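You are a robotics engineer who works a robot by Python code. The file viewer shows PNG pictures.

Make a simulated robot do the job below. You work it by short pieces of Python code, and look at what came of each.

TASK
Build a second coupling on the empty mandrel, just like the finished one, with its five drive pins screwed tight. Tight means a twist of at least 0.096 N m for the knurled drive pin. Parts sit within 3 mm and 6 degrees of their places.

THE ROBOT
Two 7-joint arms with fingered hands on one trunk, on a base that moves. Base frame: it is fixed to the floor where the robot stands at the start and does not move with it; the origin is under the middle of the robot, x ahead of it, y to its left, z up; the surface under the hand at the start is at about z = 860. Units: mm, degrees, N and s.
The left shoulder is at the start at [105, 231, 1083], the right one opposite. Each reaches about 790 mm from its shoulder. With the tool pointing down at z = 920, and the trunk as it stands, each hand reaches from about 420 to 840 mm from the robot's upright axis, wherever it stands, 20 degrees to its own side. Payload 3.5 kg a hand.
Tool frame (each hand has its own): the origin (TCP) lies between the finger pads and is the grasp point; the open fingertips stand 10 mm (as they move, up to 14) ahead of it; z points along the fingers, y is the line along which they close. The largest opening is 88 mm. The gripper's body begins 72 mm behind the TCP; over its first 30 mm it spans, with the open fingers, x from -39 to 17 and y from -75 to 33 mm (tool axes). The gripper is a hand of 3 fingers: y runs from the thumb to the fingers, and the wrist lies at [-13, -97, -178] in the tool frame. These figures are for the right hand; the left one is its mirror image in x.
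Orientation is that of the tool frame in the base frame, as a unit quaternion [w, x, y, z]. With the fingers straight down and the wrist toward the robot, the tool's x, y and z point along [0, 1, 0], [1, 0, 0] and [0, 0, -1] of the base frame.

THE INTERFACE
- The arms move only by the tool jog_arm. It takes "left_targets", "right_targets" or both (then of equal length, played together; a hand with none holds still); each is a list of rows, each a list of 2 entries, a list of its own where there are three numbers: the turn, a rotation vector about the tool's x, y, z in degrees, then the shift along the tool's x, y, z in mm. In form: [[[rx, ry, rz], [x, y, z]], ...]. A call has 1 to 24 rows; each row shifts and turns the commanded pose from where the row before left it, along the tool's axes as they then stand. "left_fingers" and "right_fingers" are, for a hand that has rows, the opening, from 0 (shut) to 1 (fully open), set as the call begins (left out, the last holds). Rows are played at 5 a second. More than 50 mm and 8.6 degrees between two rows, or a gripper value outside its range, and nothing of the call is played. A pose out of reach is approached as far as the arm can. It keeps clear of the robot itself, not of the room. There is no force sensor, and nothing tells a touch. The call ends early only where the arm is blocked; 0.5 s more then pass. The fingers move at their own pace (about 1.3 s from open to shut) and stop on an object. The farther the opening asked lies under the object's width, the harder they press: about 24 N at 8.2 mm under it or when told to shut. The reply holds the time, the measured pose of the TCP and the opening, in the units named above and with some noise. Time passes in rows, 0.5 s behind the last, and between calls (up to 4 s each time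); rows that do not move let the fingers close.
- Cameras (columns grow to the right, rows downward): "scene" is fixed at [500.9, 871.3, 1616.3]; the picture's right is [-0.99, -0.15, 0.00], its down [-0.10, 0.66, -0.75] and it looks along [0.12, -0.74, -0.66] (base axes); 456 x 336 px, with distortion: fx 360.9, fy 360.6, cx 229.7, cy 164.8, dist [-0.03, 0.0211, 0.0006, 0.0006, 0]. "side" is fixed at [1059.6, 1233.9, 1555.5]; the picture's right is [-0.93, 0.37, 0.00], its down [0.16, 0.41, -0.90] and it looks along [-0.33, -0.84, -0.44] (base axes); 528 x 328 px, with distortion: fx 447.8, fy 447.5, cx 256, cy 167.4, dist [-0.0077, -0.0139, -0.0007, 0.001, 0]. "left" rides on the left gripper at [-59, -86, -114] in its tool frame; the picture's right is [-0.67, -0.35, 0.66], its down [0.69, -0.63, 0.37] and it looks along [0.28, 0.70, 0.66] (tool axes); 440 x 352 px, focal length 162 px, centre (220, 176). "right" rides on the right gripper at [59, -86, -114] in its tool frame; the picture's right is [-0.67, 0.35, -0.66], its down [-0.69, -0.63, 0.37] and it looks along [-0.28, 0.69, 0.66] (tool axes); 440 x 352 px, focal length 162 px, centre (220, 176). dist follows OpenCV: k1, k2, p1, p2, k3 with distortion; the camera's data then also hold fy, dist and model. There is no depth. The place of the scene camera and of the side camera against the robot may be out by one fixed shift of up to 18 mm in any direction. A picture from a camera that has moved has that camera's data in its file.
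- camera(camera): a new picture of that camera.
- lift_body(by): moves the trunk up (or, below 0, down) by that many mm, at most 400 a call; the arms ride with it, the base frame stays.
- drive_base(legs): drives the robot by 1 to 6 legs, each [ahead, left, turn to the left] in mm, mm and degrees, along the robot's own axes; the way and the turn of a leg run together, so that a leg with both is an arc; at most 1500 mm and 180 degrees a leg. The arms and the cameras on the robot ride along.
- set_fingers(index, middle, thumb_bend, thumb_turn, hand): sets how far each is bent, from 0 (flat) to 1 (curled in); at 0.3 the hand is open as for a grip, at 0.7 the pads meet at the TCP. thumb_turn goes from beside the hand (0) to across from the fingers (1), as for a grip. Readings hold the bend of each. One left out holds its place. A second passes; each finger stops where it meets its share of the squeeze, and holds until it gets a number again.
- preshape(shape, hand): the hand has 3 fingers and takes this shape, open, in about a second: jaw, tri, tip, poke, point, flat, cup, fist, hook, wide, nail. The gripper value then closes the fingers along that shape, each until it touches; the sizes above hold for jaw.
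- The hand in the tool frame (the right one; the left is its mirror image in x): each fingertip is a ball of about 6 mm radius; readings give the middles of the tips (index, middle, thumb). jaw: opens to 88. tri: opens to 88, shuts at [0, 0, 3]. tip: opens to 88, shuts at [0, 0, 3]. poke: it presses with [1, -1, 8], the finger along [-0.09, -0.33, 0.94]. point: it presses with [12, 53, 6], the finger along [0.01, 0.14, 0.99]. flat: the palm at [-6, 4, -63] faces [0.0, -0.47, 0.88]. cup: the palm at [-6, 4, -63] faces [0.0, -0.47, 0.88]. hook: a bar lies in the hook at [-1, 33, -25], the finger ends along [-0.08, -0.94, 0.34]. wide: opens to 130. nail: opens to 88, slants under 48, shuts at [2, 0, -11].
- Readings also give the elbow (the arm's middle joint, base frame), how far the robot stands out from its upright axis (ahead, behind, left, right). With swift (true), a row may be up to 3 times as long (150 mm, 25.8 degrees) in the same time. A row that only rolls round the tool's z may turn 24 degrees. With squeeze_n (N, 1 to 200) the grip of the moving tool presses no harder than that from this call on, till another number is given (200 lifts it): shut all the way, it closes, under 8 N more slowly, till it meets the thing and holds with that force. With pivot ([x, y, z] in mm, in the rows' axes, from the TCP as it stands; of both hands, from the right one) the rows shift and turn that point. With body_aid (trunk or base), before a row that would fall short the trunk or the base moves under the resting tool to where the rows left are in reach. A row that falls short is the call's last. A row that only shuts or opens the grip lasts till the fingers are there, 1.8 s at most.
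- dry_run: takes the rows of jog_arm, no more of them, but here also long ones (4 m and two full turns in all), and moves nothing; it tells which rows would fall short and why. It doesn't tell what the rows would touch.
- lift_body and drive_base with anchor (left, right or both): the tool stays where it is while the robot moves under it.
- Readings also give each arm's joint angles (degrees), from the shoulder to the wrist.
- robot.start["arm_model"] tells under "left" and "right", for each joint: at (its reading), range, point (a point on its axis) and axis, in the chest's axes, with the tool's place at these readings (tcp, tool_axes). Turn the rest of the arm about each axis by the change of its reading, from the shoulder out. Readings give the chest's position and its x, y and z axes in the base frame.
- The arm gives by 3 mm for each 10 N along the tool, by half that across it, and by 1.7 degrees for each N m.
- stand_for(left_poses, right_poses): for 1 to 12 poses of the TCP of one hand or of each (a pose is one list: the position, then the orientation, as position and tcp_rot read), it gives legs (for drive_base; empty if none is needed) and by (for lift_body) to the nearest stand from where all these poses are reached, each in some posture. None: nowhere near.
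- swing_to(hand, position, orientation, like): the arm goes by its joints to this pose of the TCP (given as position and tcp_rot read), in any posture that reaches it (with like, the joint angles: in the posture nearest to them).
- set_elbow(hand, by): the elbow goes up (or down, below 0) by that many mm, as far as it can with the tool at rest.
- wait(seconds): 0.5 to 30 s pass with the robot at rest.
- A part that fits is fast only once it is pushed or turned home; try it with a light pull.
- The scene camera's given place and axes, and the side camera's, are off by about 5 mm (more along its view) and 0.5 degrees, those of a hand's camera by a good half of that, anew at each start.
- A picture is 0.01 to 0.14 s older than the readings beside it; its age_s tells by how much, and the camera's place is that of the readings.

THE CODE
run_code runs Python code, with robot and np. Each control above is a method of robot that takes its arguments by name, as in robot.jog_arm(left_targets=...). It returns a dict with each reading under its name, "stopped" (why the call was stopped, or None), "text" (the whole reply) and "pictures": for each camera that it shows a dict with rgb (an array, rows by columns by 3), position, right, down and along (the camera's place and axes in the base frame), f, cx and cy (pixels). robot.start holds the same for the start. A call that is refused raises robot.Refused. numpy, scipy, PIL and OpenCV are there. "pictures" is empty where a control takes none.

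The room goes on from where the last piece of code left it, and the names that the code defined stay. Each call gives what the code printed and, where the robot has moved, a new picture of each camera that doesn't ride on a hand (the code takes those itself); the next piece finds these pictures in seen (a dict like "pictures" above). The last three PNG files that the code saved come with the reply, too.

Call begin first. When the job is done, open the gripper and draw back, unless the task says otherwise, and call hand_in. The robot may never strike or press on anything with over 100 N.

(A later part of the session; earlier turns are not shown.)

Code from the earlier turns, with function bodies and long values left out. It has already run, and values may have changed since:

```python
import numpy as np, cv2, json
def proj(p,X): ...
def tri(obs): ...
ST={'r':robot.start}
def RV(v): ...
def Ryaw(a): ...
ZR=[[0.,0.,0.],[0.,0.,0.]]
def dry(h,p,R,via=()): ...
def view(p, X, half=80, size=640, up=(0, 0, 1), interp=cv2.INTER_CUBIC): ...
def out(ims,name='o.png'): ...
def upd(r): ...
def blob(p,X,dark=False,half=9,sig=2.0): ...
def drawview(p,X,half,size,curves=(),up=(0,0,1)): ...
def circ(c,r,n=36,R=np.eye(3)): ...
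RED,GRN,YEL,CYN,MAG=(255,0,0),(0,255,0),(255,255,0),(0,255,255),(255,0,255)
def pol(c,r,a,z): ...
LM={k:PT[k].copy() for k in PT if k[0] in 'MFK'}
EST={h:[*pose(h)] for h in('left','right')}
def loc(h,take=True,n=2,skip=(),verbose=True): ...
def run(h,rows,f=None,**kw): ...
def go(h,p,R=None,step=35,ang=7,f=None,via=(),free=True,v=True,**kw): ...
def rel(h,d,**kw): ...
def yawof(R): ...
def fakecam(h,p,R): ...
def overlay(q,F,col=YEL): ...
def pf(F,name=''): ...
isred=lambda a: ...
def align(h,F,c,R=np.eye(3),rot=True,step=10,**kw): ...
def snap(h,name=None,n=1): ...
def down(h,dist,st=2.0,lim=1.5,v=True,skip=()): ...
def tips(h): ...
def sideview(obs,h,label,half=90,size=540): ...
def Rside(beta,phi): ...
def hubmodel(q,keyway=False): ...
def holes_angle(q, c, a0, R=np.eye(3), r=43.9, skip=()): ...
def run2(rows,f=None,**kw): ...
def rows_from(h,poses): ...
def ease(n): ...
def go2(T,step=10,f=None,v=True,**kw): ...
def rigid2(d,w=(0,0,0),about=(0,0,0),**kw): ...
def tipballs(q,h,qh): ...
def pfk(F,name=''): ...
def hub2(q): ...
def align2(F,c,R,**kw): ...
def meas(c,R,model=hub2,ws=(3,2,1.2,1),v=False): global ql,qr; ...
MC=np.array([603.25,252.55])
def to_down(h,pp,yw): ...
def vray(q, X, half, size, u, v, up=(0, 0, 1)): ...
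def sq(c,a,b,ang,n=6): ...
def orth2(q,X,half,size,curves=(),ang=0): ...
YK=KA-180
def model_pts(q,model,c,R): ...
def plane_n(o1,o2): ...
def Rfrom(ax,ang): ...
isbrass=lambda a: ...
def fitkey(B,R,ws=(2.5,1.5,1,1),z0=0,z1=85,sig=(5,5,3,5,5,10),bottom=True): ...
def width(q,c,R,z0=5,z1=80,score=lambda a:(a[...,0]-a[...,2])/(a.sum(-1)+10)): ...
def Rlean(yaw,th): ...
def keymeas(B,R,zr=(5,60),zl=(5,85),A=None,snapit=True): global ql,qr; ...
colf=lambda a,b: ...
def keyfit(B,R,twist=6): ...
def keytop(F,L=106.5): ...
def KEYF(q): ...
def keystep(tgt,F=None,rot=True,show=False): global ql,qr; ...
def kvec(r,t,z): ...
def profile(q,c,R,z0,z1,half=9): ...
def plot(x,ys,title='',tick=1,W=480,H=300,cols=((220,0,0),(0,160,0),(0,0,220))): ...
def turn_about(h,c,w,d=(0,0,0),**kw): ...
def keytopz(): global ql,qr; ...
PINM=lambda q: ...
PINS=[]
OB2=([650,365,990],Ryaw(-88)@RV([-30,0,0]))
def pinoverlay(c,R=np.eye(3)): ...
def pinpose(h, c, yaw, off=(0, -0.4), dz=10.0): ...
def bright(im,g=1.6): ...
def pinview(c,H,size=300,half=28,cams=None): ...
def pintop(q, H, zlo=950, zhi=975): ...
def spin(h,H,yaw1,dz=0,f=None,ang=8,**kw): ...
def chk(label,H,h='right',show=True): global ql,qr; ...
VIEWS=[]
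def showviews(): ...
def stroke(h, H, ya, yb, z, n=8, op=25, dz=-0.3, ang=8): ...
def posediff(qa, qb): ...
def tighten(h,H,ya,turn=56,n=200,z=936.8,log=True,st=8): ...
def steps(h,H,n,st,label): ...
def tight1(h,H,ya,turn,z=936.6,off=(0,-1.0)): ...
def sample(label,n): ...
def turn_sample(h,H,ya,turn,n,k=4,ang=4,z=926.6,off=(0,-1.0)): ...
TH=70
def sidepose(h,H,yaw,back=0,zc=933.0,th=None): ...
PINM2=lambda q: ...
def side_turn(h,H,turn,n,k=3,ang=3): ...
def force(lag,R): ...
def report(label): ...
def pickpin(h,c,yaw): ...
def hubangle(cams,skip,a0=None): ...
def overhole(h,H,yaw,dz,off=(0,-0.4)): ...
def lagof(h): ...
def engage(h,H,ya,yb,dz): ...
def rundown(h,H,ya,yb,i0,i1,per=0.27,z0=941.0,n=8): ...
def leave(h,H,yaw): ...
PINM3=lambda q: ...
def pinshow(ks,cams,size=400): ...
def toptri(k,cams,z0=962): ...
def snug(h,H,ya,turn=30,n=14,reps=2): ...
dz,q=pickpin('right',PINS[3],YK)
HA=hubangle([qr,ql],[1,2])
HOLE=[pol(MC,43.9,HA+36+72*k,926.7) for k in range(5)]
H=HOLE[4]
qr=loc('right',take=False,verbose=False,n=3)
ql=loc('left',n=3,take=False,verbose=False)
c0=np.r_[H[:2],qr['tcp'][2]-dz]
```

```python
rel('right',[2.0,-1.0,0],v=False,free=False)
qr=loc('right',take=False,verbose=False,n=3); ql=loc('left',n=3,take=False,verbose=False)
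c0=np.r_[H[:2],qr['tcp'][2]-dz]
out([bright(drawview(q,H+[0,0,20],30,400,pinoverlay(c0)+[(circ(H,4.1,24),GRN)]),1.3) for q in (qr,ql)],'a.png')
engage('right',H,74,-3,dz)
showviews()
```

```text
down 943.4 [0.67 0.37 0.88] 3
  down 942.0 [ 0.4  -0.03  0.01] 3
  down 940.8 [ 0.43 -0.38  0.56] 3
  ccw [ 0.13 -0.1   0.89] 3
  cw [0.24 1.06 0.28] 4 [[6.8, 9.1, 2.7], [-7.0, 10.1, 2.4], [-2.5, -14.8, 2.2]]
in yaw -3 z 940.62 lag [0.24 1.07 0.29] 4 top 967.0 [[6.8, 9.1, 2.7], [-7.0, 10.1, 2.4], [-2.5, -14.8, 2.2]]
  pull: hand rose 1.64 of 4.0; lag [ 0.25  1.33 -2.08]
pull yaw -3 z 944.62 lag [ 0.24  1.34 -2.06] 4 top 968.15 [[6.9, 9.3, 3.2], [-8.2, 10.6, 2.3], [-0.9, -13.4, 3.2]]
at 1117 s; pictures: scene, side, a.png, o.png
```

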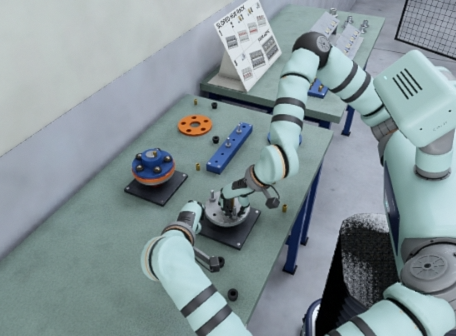

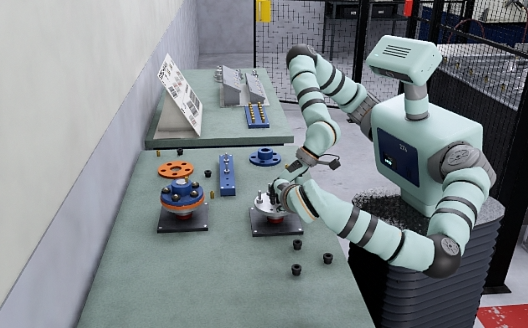

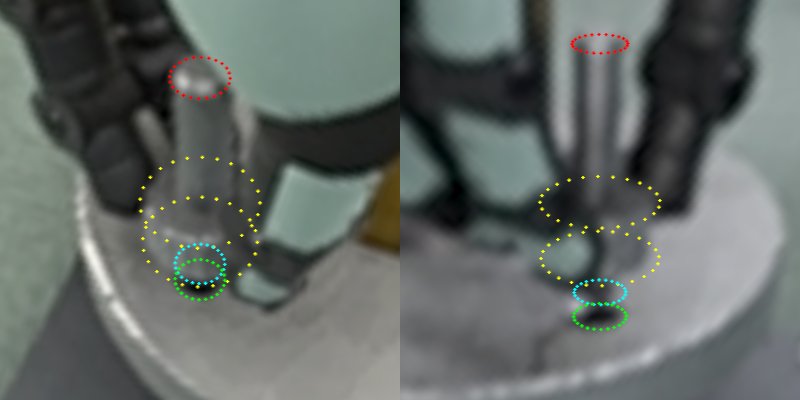

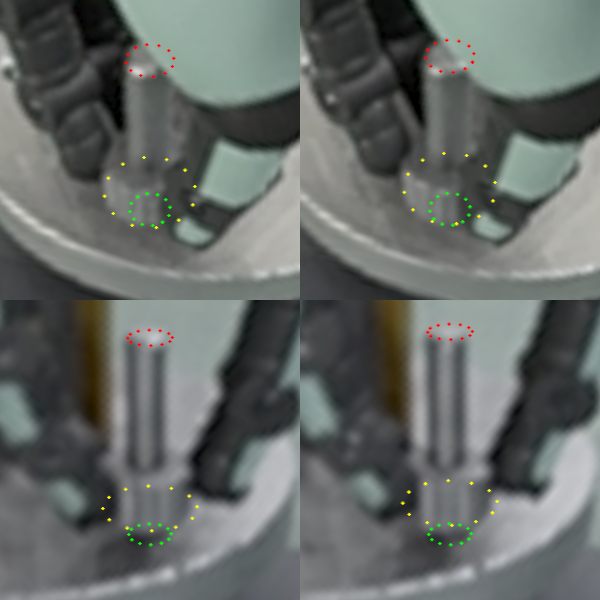

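```python
L_=rundown('right',H,75,-4,0,19,per=0.235,z0=941.2)
chk('now',H); showviews(); print(ST['r']['right_joint angles'])
```

```text
0 966.75 [0.6, -0.5] | 1 966.9 [-1.9, 0.2] | 2 965.75 [-0.6, 0.6] | 3 965.6 [-2.7, -0.5] | 4 965.85 [-0.3, 0.3] | 5 965.8 [-2.1, 0.2] | 6 965.75 [-0.8, 0.7] | 7 965.1 [-0.9, -0.5] | 8 964.8 [-0.8, 0.1] | 9 964.7 [0.3, 0.9] | 10 963.5 [-1.0, -0.1] | 11 963.65 [-0.9, 0.5] | 12 964.35 [-1.4, -0.1] | 13 963.35 [0.5, 0.7] | 14 963.6 [-0.5, -1.1] | 15 963.75 [-2.6, 1.6] | 16 962.25 [-0.1, -0.6] | 17 962.3 [-1.5, -0.3] | 18 961.5 [4.2, -4.2] | 
now yaw -4 z 936.80 lag [ 2.45 -3.36 -1.19] 4 top 961.5 [[6.6, 9.9, 2.5], [-7.3, 5.7, 2.3], [-4.2, -13.0, 1.7]]
[150.6, 30.5, -122.0, 110.6, 102.2, -59.5, 129.0]
at 1280 s; pictures: scene, side, o.png
```

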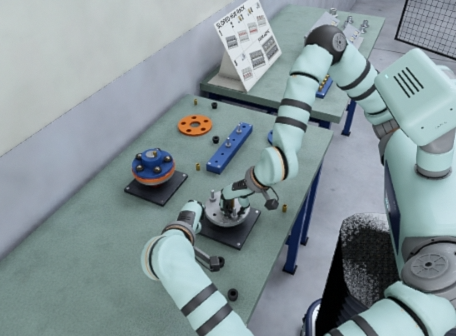

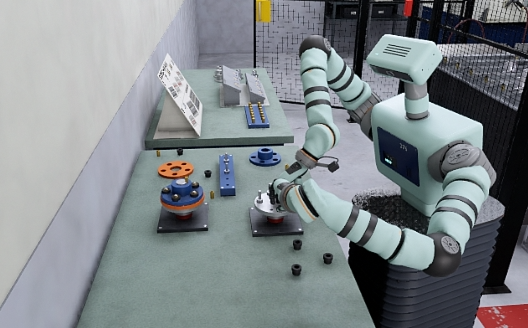

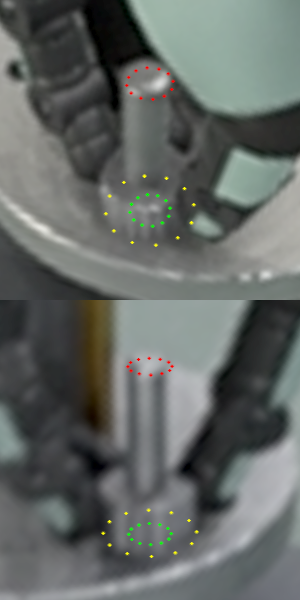

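```python
run('right',[ZR]*3,26/88)
go('right',*pinpose('right',np.r_[H[:2],927],-2),v=False,free=False); qr=loc('right',n=3,verbose=False); ql=loc('left',n=3,verbose=False,take=False)
X,e=toptri(4,[qr,ql]); print(X,e)
H=np.r_[X[:2],926.7] if max(e)<1 and np.linalg.norm(X[:2]-H[:2])<3.5 else H
snug('right',H,55,reps=2)
leave('right',H,36)
go('right',[545,260,1015],Ryaw(36),v=False)
go('right',[590,130,985],Ryaw(40),via=[([550,170,1015],Ryaw(40))],v=False)
r=upd(robot.set_elbow(hand='right',by=-120)); print(r['right_joint angles'],r['right_elbow'])
qr=loc('right',n=3); ql=loc('left',n=3,take=False)
print([toptri(k,[qr,ql]) for k in (4,2)])
HA=hubangle([qr,ql],[1,2,4]); print(HA)
for k,(ya,yb) in {0:(150,84),3:(18,-60)}.items():
    Hk=HOLE[k]; path=[(np.r_[Hk[:2],1010],Ryaw((ya+yb)/2)),(np.r_[Hk[:2],940],Ryaw((ya+yb)/2)),(np.r_[Hk[:2],940],Ryaw(ya)),(np.r_[Hk[:2],940],Ryaw((ya+yb)/2)),(np.r_[Hk[:2],940],Ryaw(yb))]
    print(k,dry('right',*path[-1],via=path[:-1]).split('\n')[0][:170])
out([drawview(q,[*MC,945],75,500,[]) for q in (qr,ql)])
```

```text
[578.21 285.07 961.54] [0.89, 0.89]
  snug [-0.59  1.23 -0.1 ] [0.09 0.02 0.11] T 0.064 [[7.7, 8.5, 3.4], [-6.8, 12.0, 3.2], [-3.3, -11.6, 1.1]] 46288
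  snug [-0.2   1.76 -0.02] [ 0.12 -0.05  0.13] T 0.076 [[7.6, 7.0, 3.0], [-9.3, 10.2, 3.4], [-2.8, -13.1, 1.8]] 46532
[95.7, 77.2, -60.9, 120.5, 107.8, -73.6, 50.8] [379.2, -192.2, 1128.6]
  loc right M2 M3 M4 K1 d [1.47 0.26 0.11] res 0.13 sd [0.21 0.22 0.26] tcp [588.24 129.5  982.48] -EST [-1.41 -0.25 -2.1 ]
  loc left M1 M3 M4 K2 d [-0.69  0.24 -0.44] res 0.09 sd [0.22 0.33 0.35] tcp [648.05 365.91 991.69] -EST [-1.86 -0.45  0.62]
[(array([577.76, 288.93, 962.17]), [0.44, 0.44]), (array([643.64, 238.03, 961.98]), [0.02, 0.02])]
  holes [('r', 0, np.float64(43.7), np.float64(160.6)), ('l', 0, np.float64(44.5), np.float64(161.3)), ('l', 3, np.float64(43.3), np.float64(161.0))]
161.0
0 every row is in reach
3 every row is in reach
at 1306 s; pictures: scene, side, o.png
```

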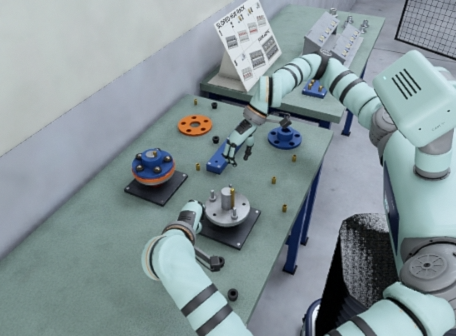

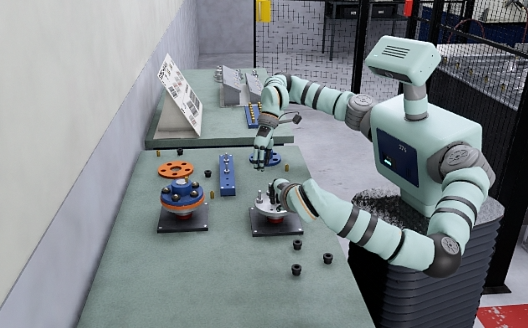

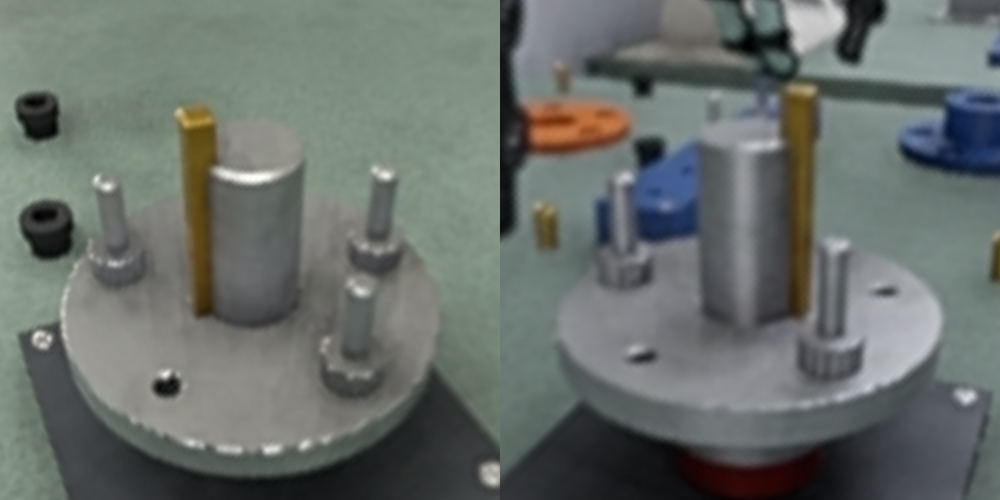

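```python
OB4=([765,400,975],Ryaw(-85)@RV([-22,0,0]))
print(dry('left',*OB4).split('\n')[0][:120],fakecam('left',*OB4)['position'],proj(fakecam('left',*OB4),[HOLE[3],LM['M1'],LM['M4']]))
OB4=([735,395,975],Ryaw(-88)@RV([-22,0,0]))
go('left',*OB4,v=False)
go('right',[640,30,1010],Ryaw(10),v=False)
dz,q=pickpin('right',PINS[2],YK); print(dz)
HOLE=[pol(MC,43.9,HA+36+72*k,926.7) for k in range(5)]; H=HOLE[3]
go('right',[660,260,1025],Ryaw(-10),via=[([660,0,1020],Ryaw(-10))],step=25,v=False)
overhole('right',H,-20,dz,off=(0,-1.0))
qr=loc('right',take=False,verbose=False,n=3); ql=loc('left',n=3,take=False)
c0=np.r_[H[:2],qr['tcp'][2]-dz]; print(qr['tcp']-pinpose('right',c0,-20,(0,-1.0),dz)[0]); print(ST['r']['right_joint angles'],ST['r']['right_elbow'])
print([np.degrees(np.arctan2(*(q['position']-H)[1::-1])) for q in (qr,ql)])
out([bright(drawview(q,H+[0,0,20],30,500,pinoverlay(c0)+[(circ(H,4.1,24),GRN)]),1.3) for q in (qr,ql)])
```

```text
every row is in reach [ 696.09  517.1  1049.71] [[317.9  110.54]
 [309.65 161.57]
 [419.38 103.07]]
  loc right K1 K2 K3 K4 d [ 0.46  0.78 -1.97] res 0.21 sd [0.13 0.1  0.16] tcp [651.14 -43.57 897.54] -EST [-0.07 -0.66  0.04]
   right tri 12.3 [0.67, 0.68, 0.62, 1.0] [[6.8, 9.8, 3.4], [-8.7, 8.8, 3.1], [-1.1, -14.7, 2.3]]
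   right tri 12.2 [0.67, 0.68, 0.62, 1.0] [[6.8, 9.8, 3.4], [-7.8, 8.0, 3.2], [-1.1, -14.7, 2.3]]
9.78306517559372
  loc right M1 M3 M4 F1 K2 d [-0.3  -1.1  -1.22] res 0.12 sd [0.13 0.14 0.25] tcp [631.04 287.76 945.2 ] -EST [ 0.43  0.49 -0.29]
   right tri 12.8 [0.67, 0.69, 0.62, 1.0] [[8.6, 9.6, 2.9], [-7.3, 8.3, 2.6], [0.5, -13.6, 1.9]]
  loc left M1 M4 K1 K2 d [-0.86  1.43 -0.01] res 0.12 sd [0.28 0.33 0.37] tcp [735.49 396.6  974.52] -EST [-0.03  1.77 -0.41]
[0.43 0.49 0.  ]
[119.6, 32.9, -87.2, 95.1, 107.0, -108.8, 143.1] [473.7, 26.8, 1174.2]
[np.float64(125.45581307122704), np.float64(80.05767669176265)]
at 1325 s; pictures: scene, side, o.png
```

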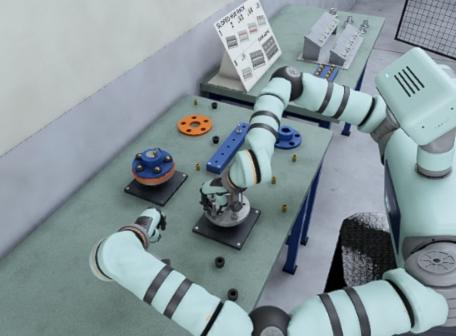

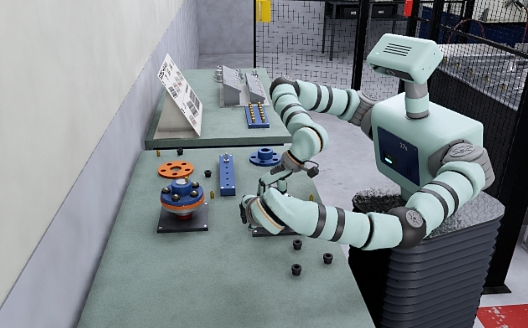

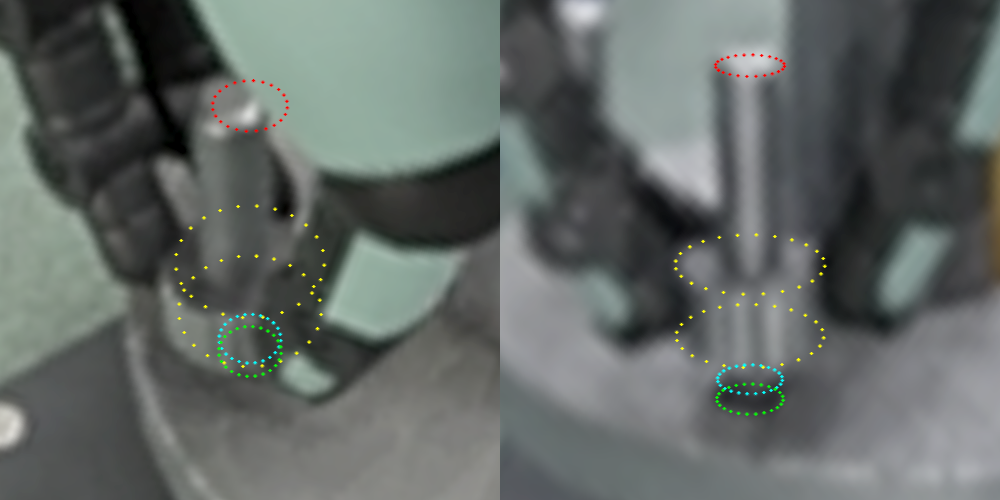

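```python
rel('right',[-0.45,-2.2,0],v=False,free=False)
qr=loc('right',take=False,verbose=False,n=3); ql=loc('left',n=3,take=False,verbose=False)
c0=np.r_[H[:2],qr['tcp'][2]-dz]; print(qr['tcp']-pinpose('right',c0,-20,(0,-1.0),dz)[0])
out([bright(drawview(q,H+[0,0,20],30,400,pinoverlay(c0)+[(circ(H,4.1,24),GRN)]),1.3) for q in (qr,ql)],'a.png')
path=[(EST['right'][0],Ryaw(17)),(EST['right'][0],Ryaw(-20)),(EST['right'][0],Ryaw(-58))]
print(dry('right',*path[-1],via=path[:-1]).split('\n')[0][:170])
```

```text
[-0.83 -1.41  0.  ]
every row is in reach
at 1325 s; pictures: scene, side, a.png
```

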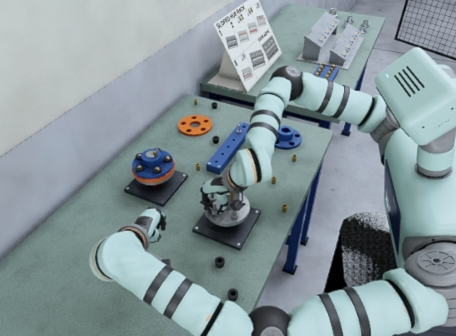

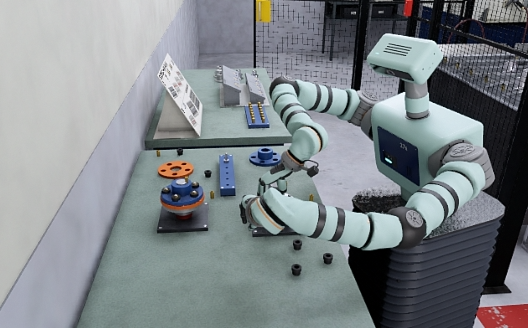

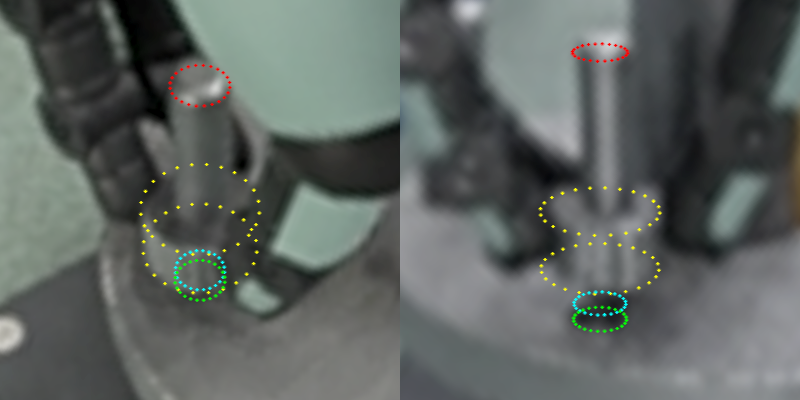

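```python
rel('right',[0.6,-0.7,0],v=False,free=False)
engage('right',H,17,-57,dz)
showviews(); print(ST['r']['right_joint angles'])
```

```text
down 943.2 [-0.53 -0.71 -0.59] 5
  down 941.8 [-0.68 -0.78  0.07] 5
  down 940.6 [-0.54 -0.82  1.12] 5
  ccw [-0.56 -1.85  0.36] 4
  cw [-3.58 -0.74  0.19] 3 [[6.1, 10.9, 2.9], [-6.9, 3.9, 1.3], [-2.4, -11.7, 1.8]]
in yaw -57 z 940.38 lag [-3.58 -0.74  0.19] 3 top 967.7 [[6.1, 10.9, 2.9], [-6.9, 3.9, 1.3], [-2.4, -11.7, 1.8]]
  pull: hand rose 0.96 of 4.0; lag [-3.38 -0.55 -2.85]
pull yaw -57 z 944.38 lag [-3.38 -0.55 -2.84] 4 top 967.6 [[6.1, 10.9, 2.9], [-6.9, 3.9, 1.3], [-2.0, -12.9, 2.0]]
[135.2, 20.6, -107.9, 78.4, 137.4, -110.9, 168.5]
at 1333 s; pictures: scene, side, o.png
```

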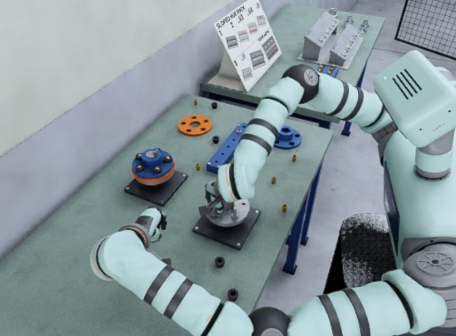

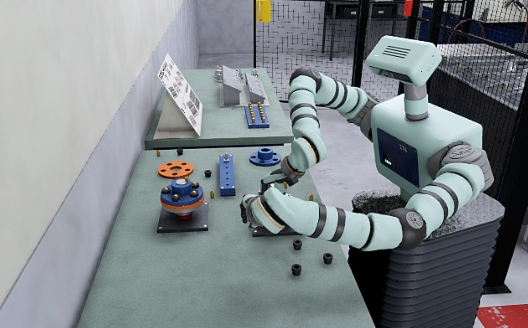

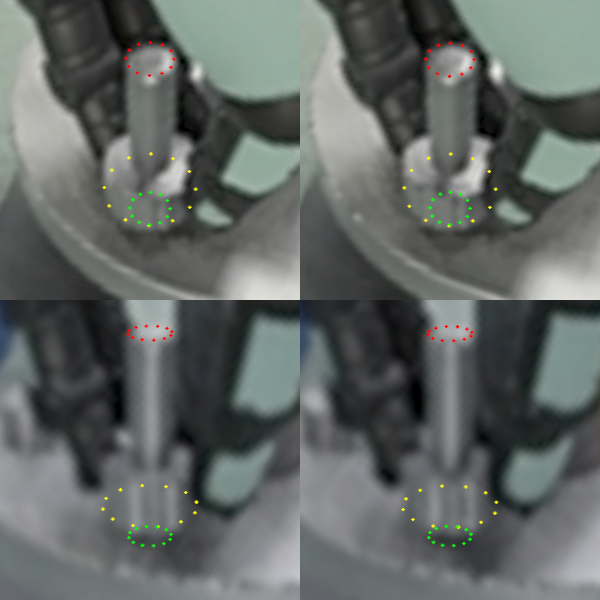

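```python
import inspect
print(HOLE,HA,H,TH); print(EST); print(ST['r']['right_joint angles'],ST['r']['left_joint angles']); tips('right'); tips('left')
```

```text
[array([561.27, 239.71, 926.7 ]), array([602.48, 208.66, 926.7 ]), array([644.76, 238.26, 926.7 ]), array([629.67, 287.61, 926.7 ]), array([578.07, 288.51, 926.7 ])] 161.0 [629.67 287.61 926.7 ] 70
{'left': [array([735.52, 394.83, 974.93]), array([[ 1.  ,  0.03,  0.01],
       [ 0.03, -0.92, -0.38],
       [-0.  ,  0.38, -0.92]])], 'right': [array([629.21, 284.49, 941.78]), array([[ 0.84,  0.54, -0.  ],
       [ 0.54, -0.84,  0.  ],
       [ 0.  , -0.  , -1.  ]])]}
[135.2, 20.6, -107.9, 78.4, 137.4, -110.9, 168.5] [85.2, 43.4, -34.6, 52.2, 146.9, -99.2, -33.9]
   right tri 10.1 [0.65, 0.71, 0.63, 1.0] [[6.1, 10.9, 2.9], [-6.9, 3.9, 1.3], [-1.8, -11.4, 1.3]]
   left tri 8.5 [0.66, 0.66, 0.67, 1.0] [[-6.8, 10.1, 3.1], [7.0, 10.9, 3.4], [-0.2, -10.9, 2.5]]
at 1333 s; pictures: none, as the robot has not moved
```

```python
H=HOLE[3].copy()
run('right',[ZR]*3,26/88)
q=loc('right'); print(EST['right'][0]); 
VIEWS.clear(); chk('open',H,'right')
L=rundown('right',H,17,-48,0,4,per=0.2,z0=941.2)
print(ST['r']['right_joint angles'])
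chk('after',H,'right'); showviews()
```

```text
loc right M1 M4 F2 d [-0.35  1.01 -1.19] res 0.09 sd [0.16 0.15 0.29] tcp [628.09 284.94 942.02] -EST [-1.11  0.45  0.24]
[628.15 284.92 941.99]
open yaw -57 z 941.99 lag [-0.05  0.03  0.05] 3 top 966.65 [[8.1, 18.2, 4.0], [-6.5, 19.7, 2.5], [0.2, -19.3, 2.4]]
0 967.3 [-0.5, 1.0] | 1 966.65 [-1.2, 0.7] | 2 966.95 [-2.4, 0.3] | 3 966.7 [-2.4, 0.3] | 
[132.8, 23.2, -103.6, 82.7, 129.4, -110.3, 164.3]
after yaw -48 z 940.40 lag [-0.42  0.56  0.21] 4 top 966.7 [[8.8, 10.0, 3.2], [-7.4, 12.4, 3.4], [0.3, -11.3, 2.9]]
at 1365 s; pictures: scene, side, o.png
```

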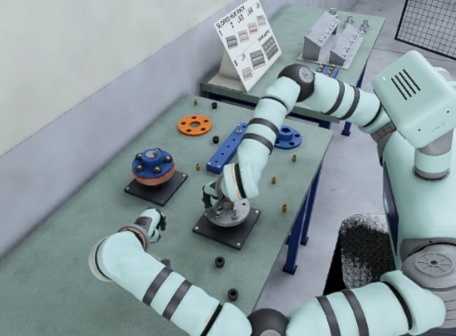

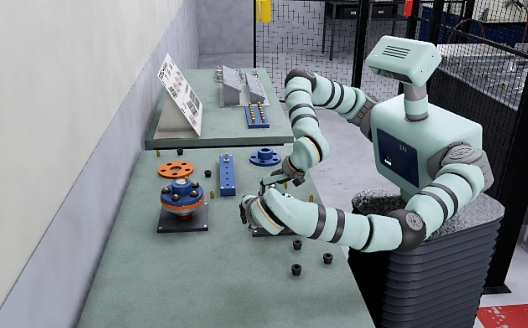

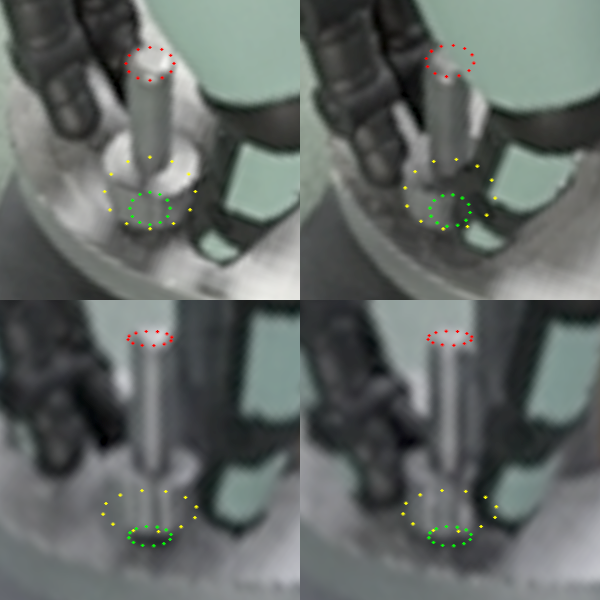

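```python
L=rundown('right',H,17,-48,4,20,per=0.2,z0=941.2)
chk('after',H,'right'); showviews()
```

```text
4 966.4 [-1.2, 0.7] | 5 966.55 [-1.8, 0.8] | 6 966.45 [0.0, 0.2] | 7 966.1 [-2.3, 0.4] | 8 966.2 [-1.1, -0.9] | 9 964.45 [-0.2, -0.4] | 10 963.7 [-1.0, 0.8] | 11 963.65 [-2.0, -0.2] | 12 964.75 [-1.6, -0.9] | 13 965.95 [-1.8, -1.2] | 14 963.6 [-0.5, -0.7] | 15 963.15 [-1.5, -0.1] | 16 963.85 [-0.6, 1.2] | 17 963.7 [-0.1, 0.4] | 18 963.7 [0.5, 0.1] | 19 963.9 [1.8, 0.3] | 
after yaw -48 z 937.20 lag [-2.41  0.56  0.22] 4 top 963.9 [[7.3, 11.3, 4.4], [-7.2, 9.5, 3.5], [0.3, -13.5, 2.6]]
at 1492 s; pictures: scene, side, o.png
```

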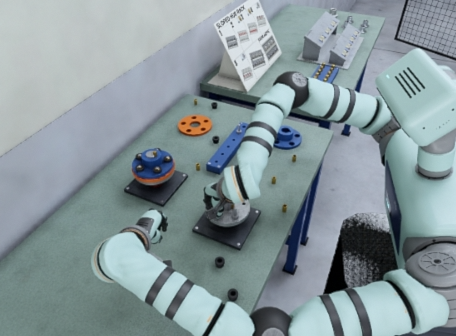

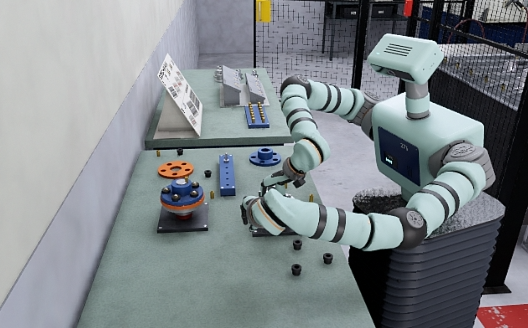

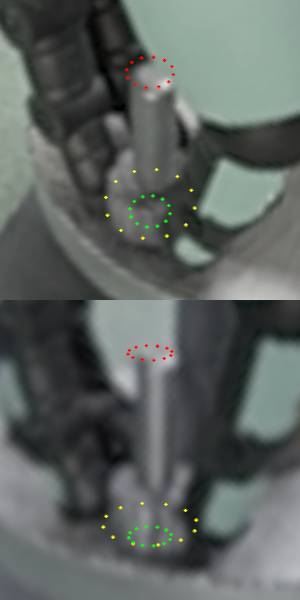

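```python
L=rundown('right',H,17,-48,20,24,per=0.2,z0=941.2)
run('right',[ZR]*3,26/88)
Ts=snug('right',H,10,turn=30,n=14,reps=2)
chk('after',H,'right'); showviews()
```

```text
20 962.4 [0.0, 1.3] | 21 962.4 [-1.3, -0.1] | 22 962.55 [-0.3, -3.1] | 23 962.45 [-0.3, -2.1] | 
  snug [ 0.8   1.65 -0.86] [-0.   -0.12  0.32] T 0.185 [[8.3, 7.2, 3.1], [-6.6, 12.6, 4.8], [-2.3, -12.0, 1.8]] 55511
  snug [ 0.1   0.99 -0.62] [ 0.02 -0.08  0.12] T 0.069 [[7.9, 9.5, 3.0], [-7.3, 12.2, 4.0], [-2.6, -12.2, 0.9]] 55478
after yaw -20 z 936.80 lag [-0.39  0.07  0.8 ] 5 top 962.4 [[6.7, 18.1, 3.3], [-7.5, 18.3, 4.6], [-0.7, -19.7, 2.8]]
at 1540 s; pictures: scene, side, o.png
```

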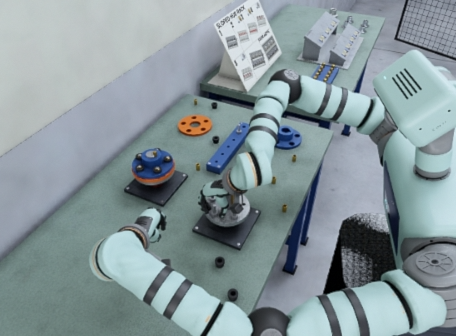

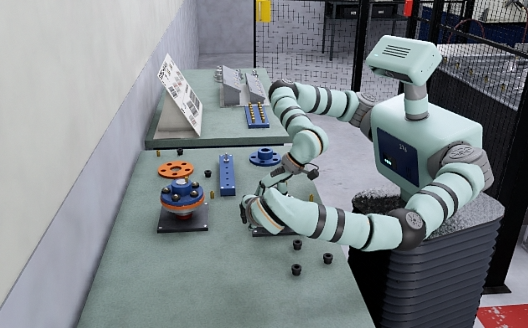

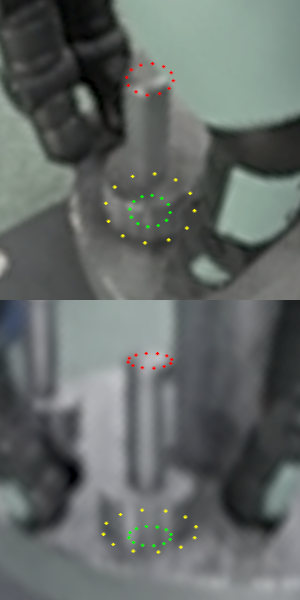

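```python
leave('right',H,-10)
rel('right',[0,0,25],v=False)
print(ST['r']['right_joint angles'],EST['right'][0])
q=loc('right'); ql=loc('left')
HA=hubangle([q,ql],skip=(1,2,3,4)); print(HA)
print(dry('right',np.r_[PINS[4][:2],1010],Ryaw(YK),via=[(np.array([620,100,1040.]),Ryaw(YK))]))
print(PINS[4])
out([bright(q['rgb'],1.3),bright(ql['rgb'],1.3)])
```

```text
[125.4, 38.1, -78.3, 93.4, 114.0, -112.5, 128.5] [ 630.71  287.49 1037.22]
  loc right M1 M3 M4 F1 K1 K2 d [-0.73  0.15 -1.29] res 0.11 sd [0.23 0.22 0.32] tcp [ 630.35  287.33 1036.29] -EST [-0.35 -0.17 -0.93]
  loc left M1 M4 K1 K2 d [-1.16  0.09  0.03] res 0.13 sd [0.29 0.33 0.37] tcp [735.4  396.82 975.24] -EST [-0.12  1.99  0.31]
  holes [('r', 0, np.float64(44.1), np.float64(161.4)), ('l', 0, np.float64(43.7), np.float64(162.0))]
161.7
every row is in reach
right fingertips at the last pose, as now bent (base frame): [[647.0, -123.0, 1007.0], [643.0, -136.0, 1006.0], [607.0, -119.0, 1007.0]]
[ 625.98 -123.12  888.47]
at 1544 s; pictures: scene, side, o.png
```

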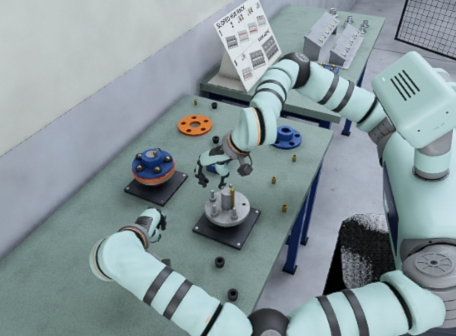

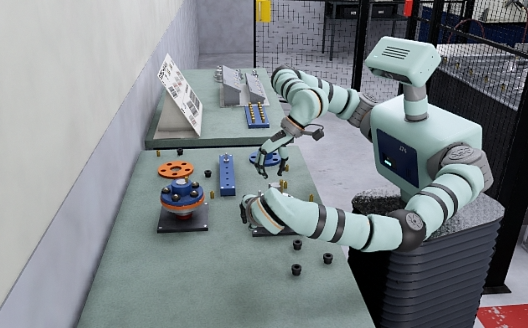

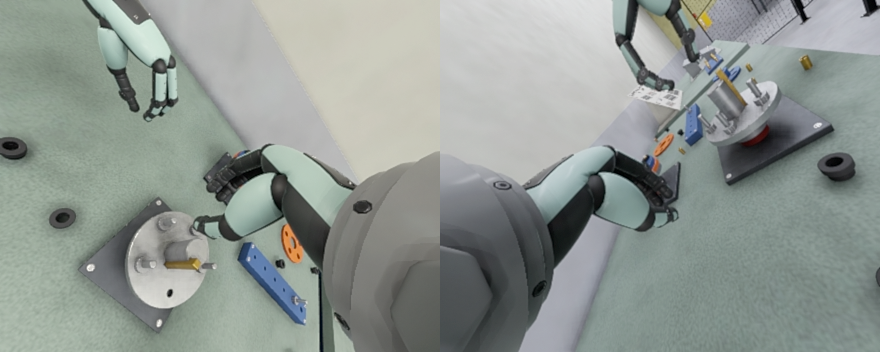

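```python
HA=161.5
HOLE=[pol(MC,43.9,HA+36+72*k,926.7) for k in range(5)]
go('right',[620,100,1040],Ryaw(YK),v=False)
dz,q=pickpin('right',PINS[4],YK); print('dz',dz, ST['r']['right_joint angles'])
c=q['tcp']+q['R']@np.array([0,-0.4,0])-[0,0,dz]
out([bright(drawview(q,c+[0,0,12],35,450,pinoverlay(c)),1.4),bright(cv2.resize(q['rgb'],(562,450)),1.3)])
```

```text
loc right K1 K3 d [ 0.57  0.32 -0.14] res 0.03 sd [0.12 0.18 0.15] tcp [ 627.29 -122.85  897.46] -EST [ 0.35  0.55 -0.04]
   right tri 9.1 [0.68, 0.66, 0.64, 1.0] [[7.3, 8.5, 3.5], [-6.6, 10.0, 4.0], [-0.1, -13.9, 2.7]]
   right tri 8.3 [0.68, 0.66, 0.64, 1.0] [[7.3, 8.5, 3.5], [-6.6, 10.0, 4.0], [-0.1, -13.9, 2.7]]
dz 9.765294573406322 [90.3, 100.7, -71.7, 113.8, 93.7, -75.1, 80.7]
at 1555 s; pictures: scene, side, o.png
```

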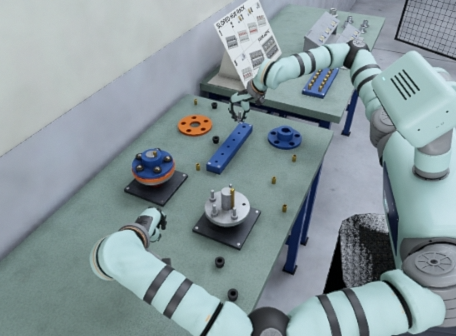

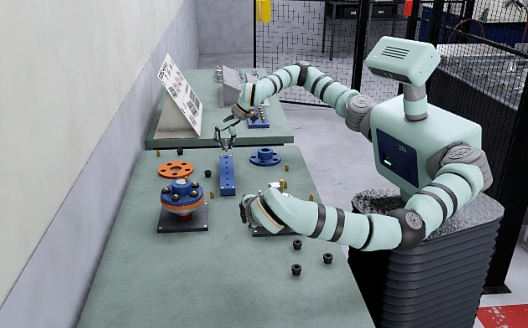

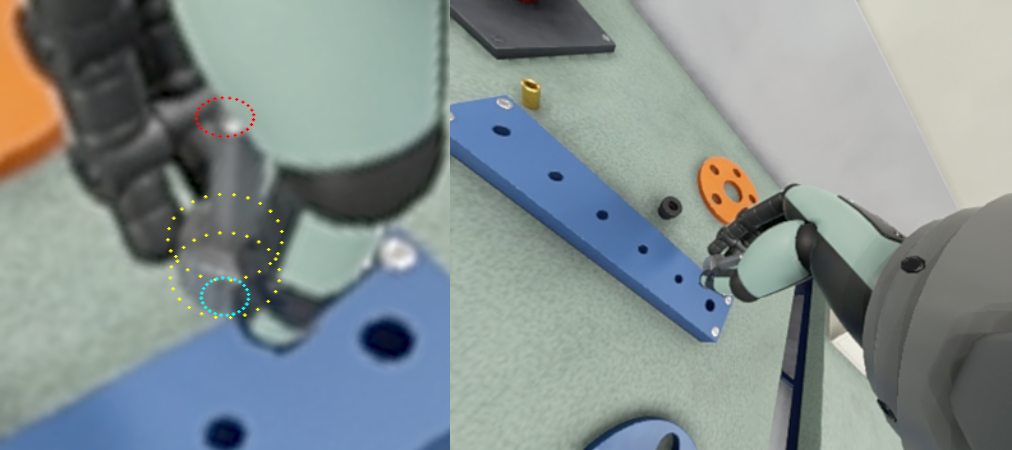

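```python
H=HOLE[0].copy(); print(H)
rel('right',[0,0,90],step=20,v=False); tips('right')
print(dry('right',np.r_[H[:2],1030],Ryaw(120),via=[(np.array([590,60,1040.]),Ryaw(50))]))
OB5=(np.array([520,365,985.]),Ryaw(-62)@RV([-22,0,0]))
print(dry('left',*OB5,via=[(np.array([650,390,1010.]),Ryaw(-80)@RV([-22,0,0]))]))
print(OB5[0]+OB5[1]@np.array([-59,-86,-114]))
print(ST['r']['left_elbow'],ST['r']['right_elbow'])
```

```text
[561.38 239.35 926.7 ]
   right tri 7.7 [0.67, 0.66, 0.66, 1.0] [[6.9, 8.6, 3.8], [-6.6, 10.0, 4.0], [-0.1, -13.9, 2.7]]
every row is in reach
right fingertips at the last pose, as now bent (base frame): [[550.0, 242.0, 1026.0], [561.0, 251.0, 1026.0], [567.0, 227.0, 1027.0]]
every row is in reach
left fingertips at the last pose, as now bent (base frame): [[518.0, 353.0, 985.0], [531.0, 359.0, 986.0], [515.0, 373.0, 978.0]]
[ 410.42  445.41 1058.48]
[470.6, 619.0, 1029.1] [278.1, -239.6, 1165.2]
at 1556 s; pictures: scene, side
```

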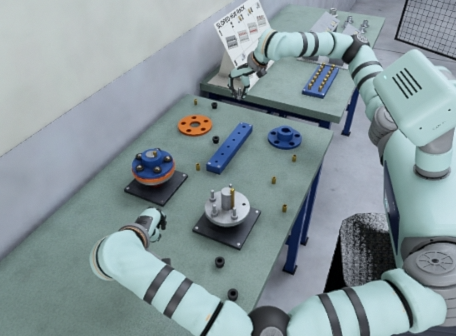

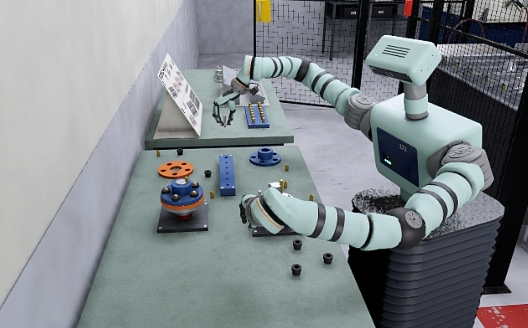

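```python
go('left',*OB5,via=[(np.array([650,390,1010.]),Ryaw(-80)@RV([-22,0,0]))]); ql=loc('left')
go('right',np.r_[H[:2],1030],Ryaw(110),via=[(np.array([590,60,1040.]),Ryaw(50))]); qr=loc('right')
print(ST['r']['right_joint angles'],ST['r']['right_elbow'],ST['r']['left_joint angles'],ST['r']['left_elbow']); tips('right')
ql=loc('left')
HA=hubangle([qr,ql],skip=(1,2,3,4)); print(HA)
c=qr['tcp']+qr['R']@np.array([0.2,-1.3,0])-[0,0,dz]
out([[bright(drawview(q,c+[0,0,12],35,440,pinoverlay(c)),1.4) for q in (qr,ql)],[bright(qr['rgb'],1.3),bright(ql['rgb'],1.3)]])
```

```text
left -> [520. 365. 985.] read-cmd [ 2.5 -1.  -1. ] [ 0.02  0.01 -0.07] w 8.5
  loc left M3 M4 K1 K2 d [ 0.02  0.62 -0.43] res 0.14 sd [0.38 0.36 0.44] tcp [522.18 362.83 983.6 ] -EST [ 1.31 -1.82 -1.05]
right -> [ 561.38  239.35 1030.  ] read-cmd [-1.18  1.65 -0.  ] [-0.02  0.11  0.04] w 8.9
  loc right M2 M3 d [ 1.77  1.89 -0.64] res 0.24 sd [0.32 0.26 0.59] tcp [ 560.13  241.13 1030.67] -EST [-0.84  1.2   0.67]
[102.0, 50.4, -56.4, 92.0, 152.1, -96.4, -13.1] [461.4, -83.6, 1120.4] [62.7, 77.6, -31.5, 135.7, 98.9, -51.9, 27.4] [343.0, 764.1, 1049.8]
   right tri 8.9 [0.68, 0.67, 0.63, 1.0] [[7.6, 8.2, 3.4], [-6.6, 8.9, 2.4], [0.0, -15.7, 2.7]]
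  loc left M3 M4 K2 d [ 0.82  0.51 -0.26] res 0.17 sd [0.39 0.37 0.44] tcp [521.48 363.97 984.16] -EST [-0.41  0.76  0.26]
  holes [('r', 0, np.float64(43.7), np.float64(159.6)), ('l', 0, np.float64(43.4), np.float64(162.5))]
161.05
at 1563 s; pictures: scene, side, o.png
```

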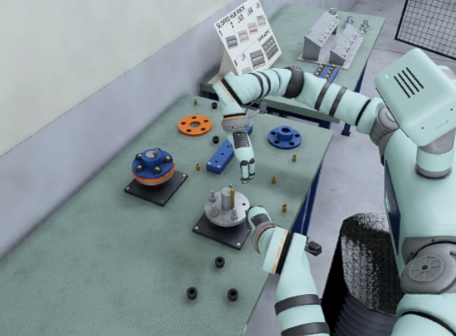

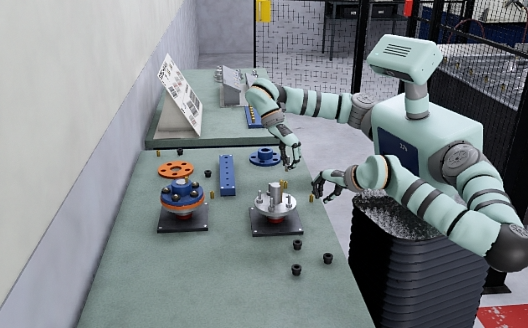

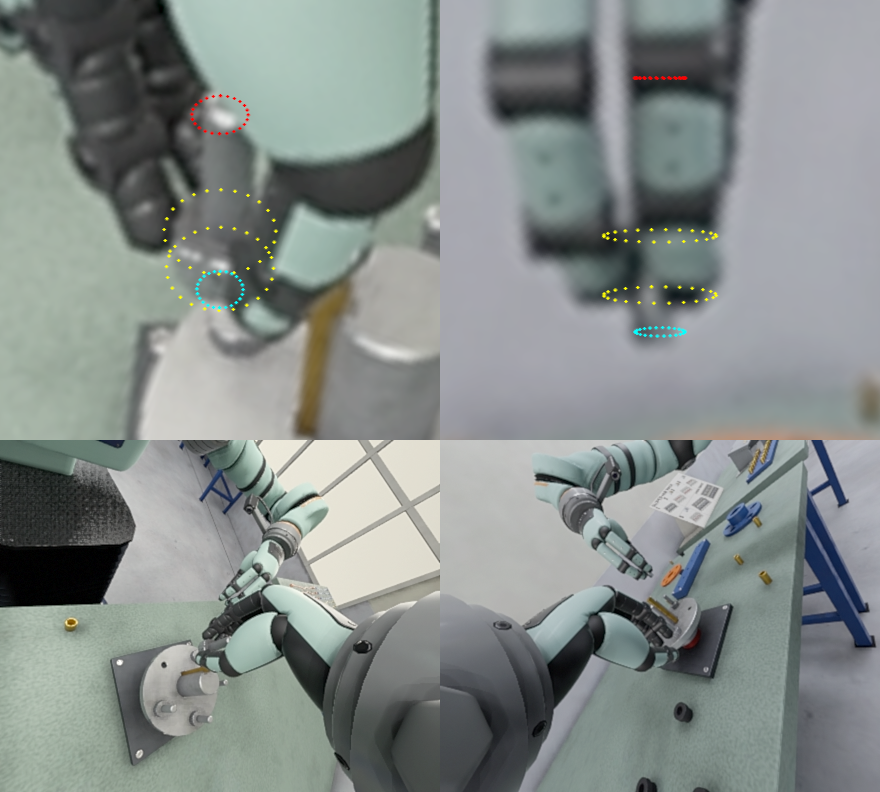

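```python
HA=161.3
HOLE=[pol(MC,43.9,HA+36+72*k,926.7) for k in range(5)]; H=HOLE[0].copy()
OFF=(0.2,-2.2)
go('left',[505,350,990],Ryaw(-50)@RV([-25,0,0]),v=False)
overhole('right',H,100,dz,OFF)
qr=loc('right',take=False,n=3); ql=loc('left',n=3)
print(hubangle([qr,ql],skip=(1,2,3,4)))
c=qr['tcp']+qr['R']@np.array([*OFF,0])-[0,0,dz]; print(c,H)
out([[bright(drawview(q,H+[0,0,18],30,440,pinoverlay(c)+[(circ(H,4.1,12),GRN)]),1.4) for q in (qr,ql)],[bright(view(q,H+[0,0,18],30,440),1.4) for q in (qr,ql)],[bright(qr['rgb'],1.3),bright(ql['rgb'],1.3)]])
```

```text
! left hand out of reach, approached as far as the arm can : row 2 (row 2: joint 4 at its end (1 is at the shoulder); short by 4.0 mm and 2.0 degrees)
Traceback (most recent call last):
  File "code138", line 4, in <module>
    go('left',[505,350,990],Ryaw(-50)@RV([-25,0,0]),v=False)
    ~~^^^^^^^^^^^^^^^^^^^^^^^^^^^^^^^^^^^^^^^^^^^^^^^^^^^^^^
  File "code26", line 64, in go
    r=run(h,rows,f,**kw); e,w=err(h,*EST[h])
  File "code26", line 51, in run
    sync(h); raise RuntimeError('move fell short at %s'%pose(h)[0])
             ^^^^^^^^^^^^^^^^^^^^^^^^^^^^^^^^^^^^^^^^^^^^^^^^^^^^^^
RuntimeError: move fell short at [507.7 352.3 989. ]
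at 1564 s; pictures: scene, side
```

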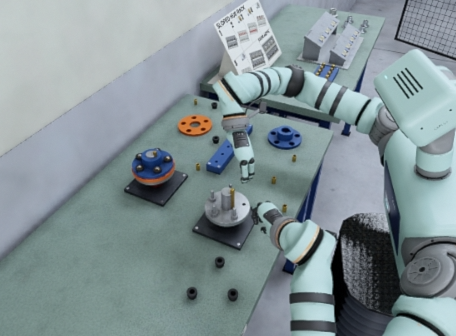

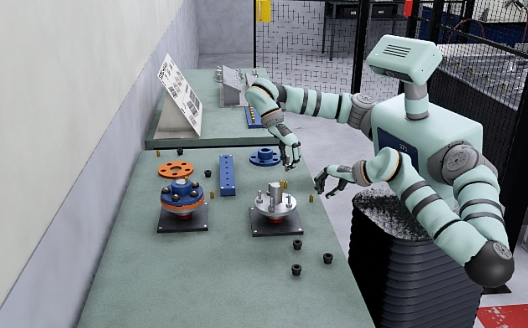

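```python
loc('left')
overhole('right',H,100,dz,OFF)
qr=loc('right',take=False,n=3); ql=loc('left',n=3)
print(hubangle([qr,ql],skip=(1,2,3,4)))
c=qr['tcp']+qr['R']@np.array([*OFF,0])-[0,0,dz]; print(c,H)
out([[bright(drawview(q,H+[0,0,18],30,440,pinoverlay(c)+[(circ(H,4.1,12),GRN)]),1.4) for q in (qr,ql)],[bright(view(q,H+[0,0,18],30,440),1.4) for q in (qr,ql)],[bright(qr['rgb'],1.3),bright(ql['rgb'],1.3)]])
```

```text
loc left M3 M4 K1 K2 d [ 0.41 -0.08  0.35] res 0.23 sd [0.41 0.31 0.43] tcp [507.84 351.39 988.18] -EST [ 0.14 -0.91 -0.82]
  loc right M2 M3 d [ 1.32  1.04 -1.02] res 0.14 sd [0.21 0.16 0.36] tcp [562.42 241.65 944.99] -EST [ 1.27 -0.04 -0.48]
   right tri 8.2 [0.68, 0.67, 0.65, 1.0] [[7.0, 9.0, 2.5], [-6.4, 9.4, 3.2], [-0.7, -14.6, 2.6]]
  loc right M2 M3 d [ 1.33  1.04 -1.03] res 0.14 sd [0.21 0.16 0.36] tcp [562.42 241.65 944.98] -EST [ 0.1  -0.   -0.11]
  loc left M3 M4 K2 d [ 0.24 -0.07  0.49] res 0.21 sd [0.42 0.33 0.44] tcp [507.58 351.34 988.3 ] -EST [-0.22 -0.21 -0.1 ]
  holes [('r', 0, np.float64(43.6), np.float64(162.3))]
162.3
[562.61 239.45 935.22] [561.34 239.5  926.7 ]
at 1568 s; pictures: scene, side, o.png
```

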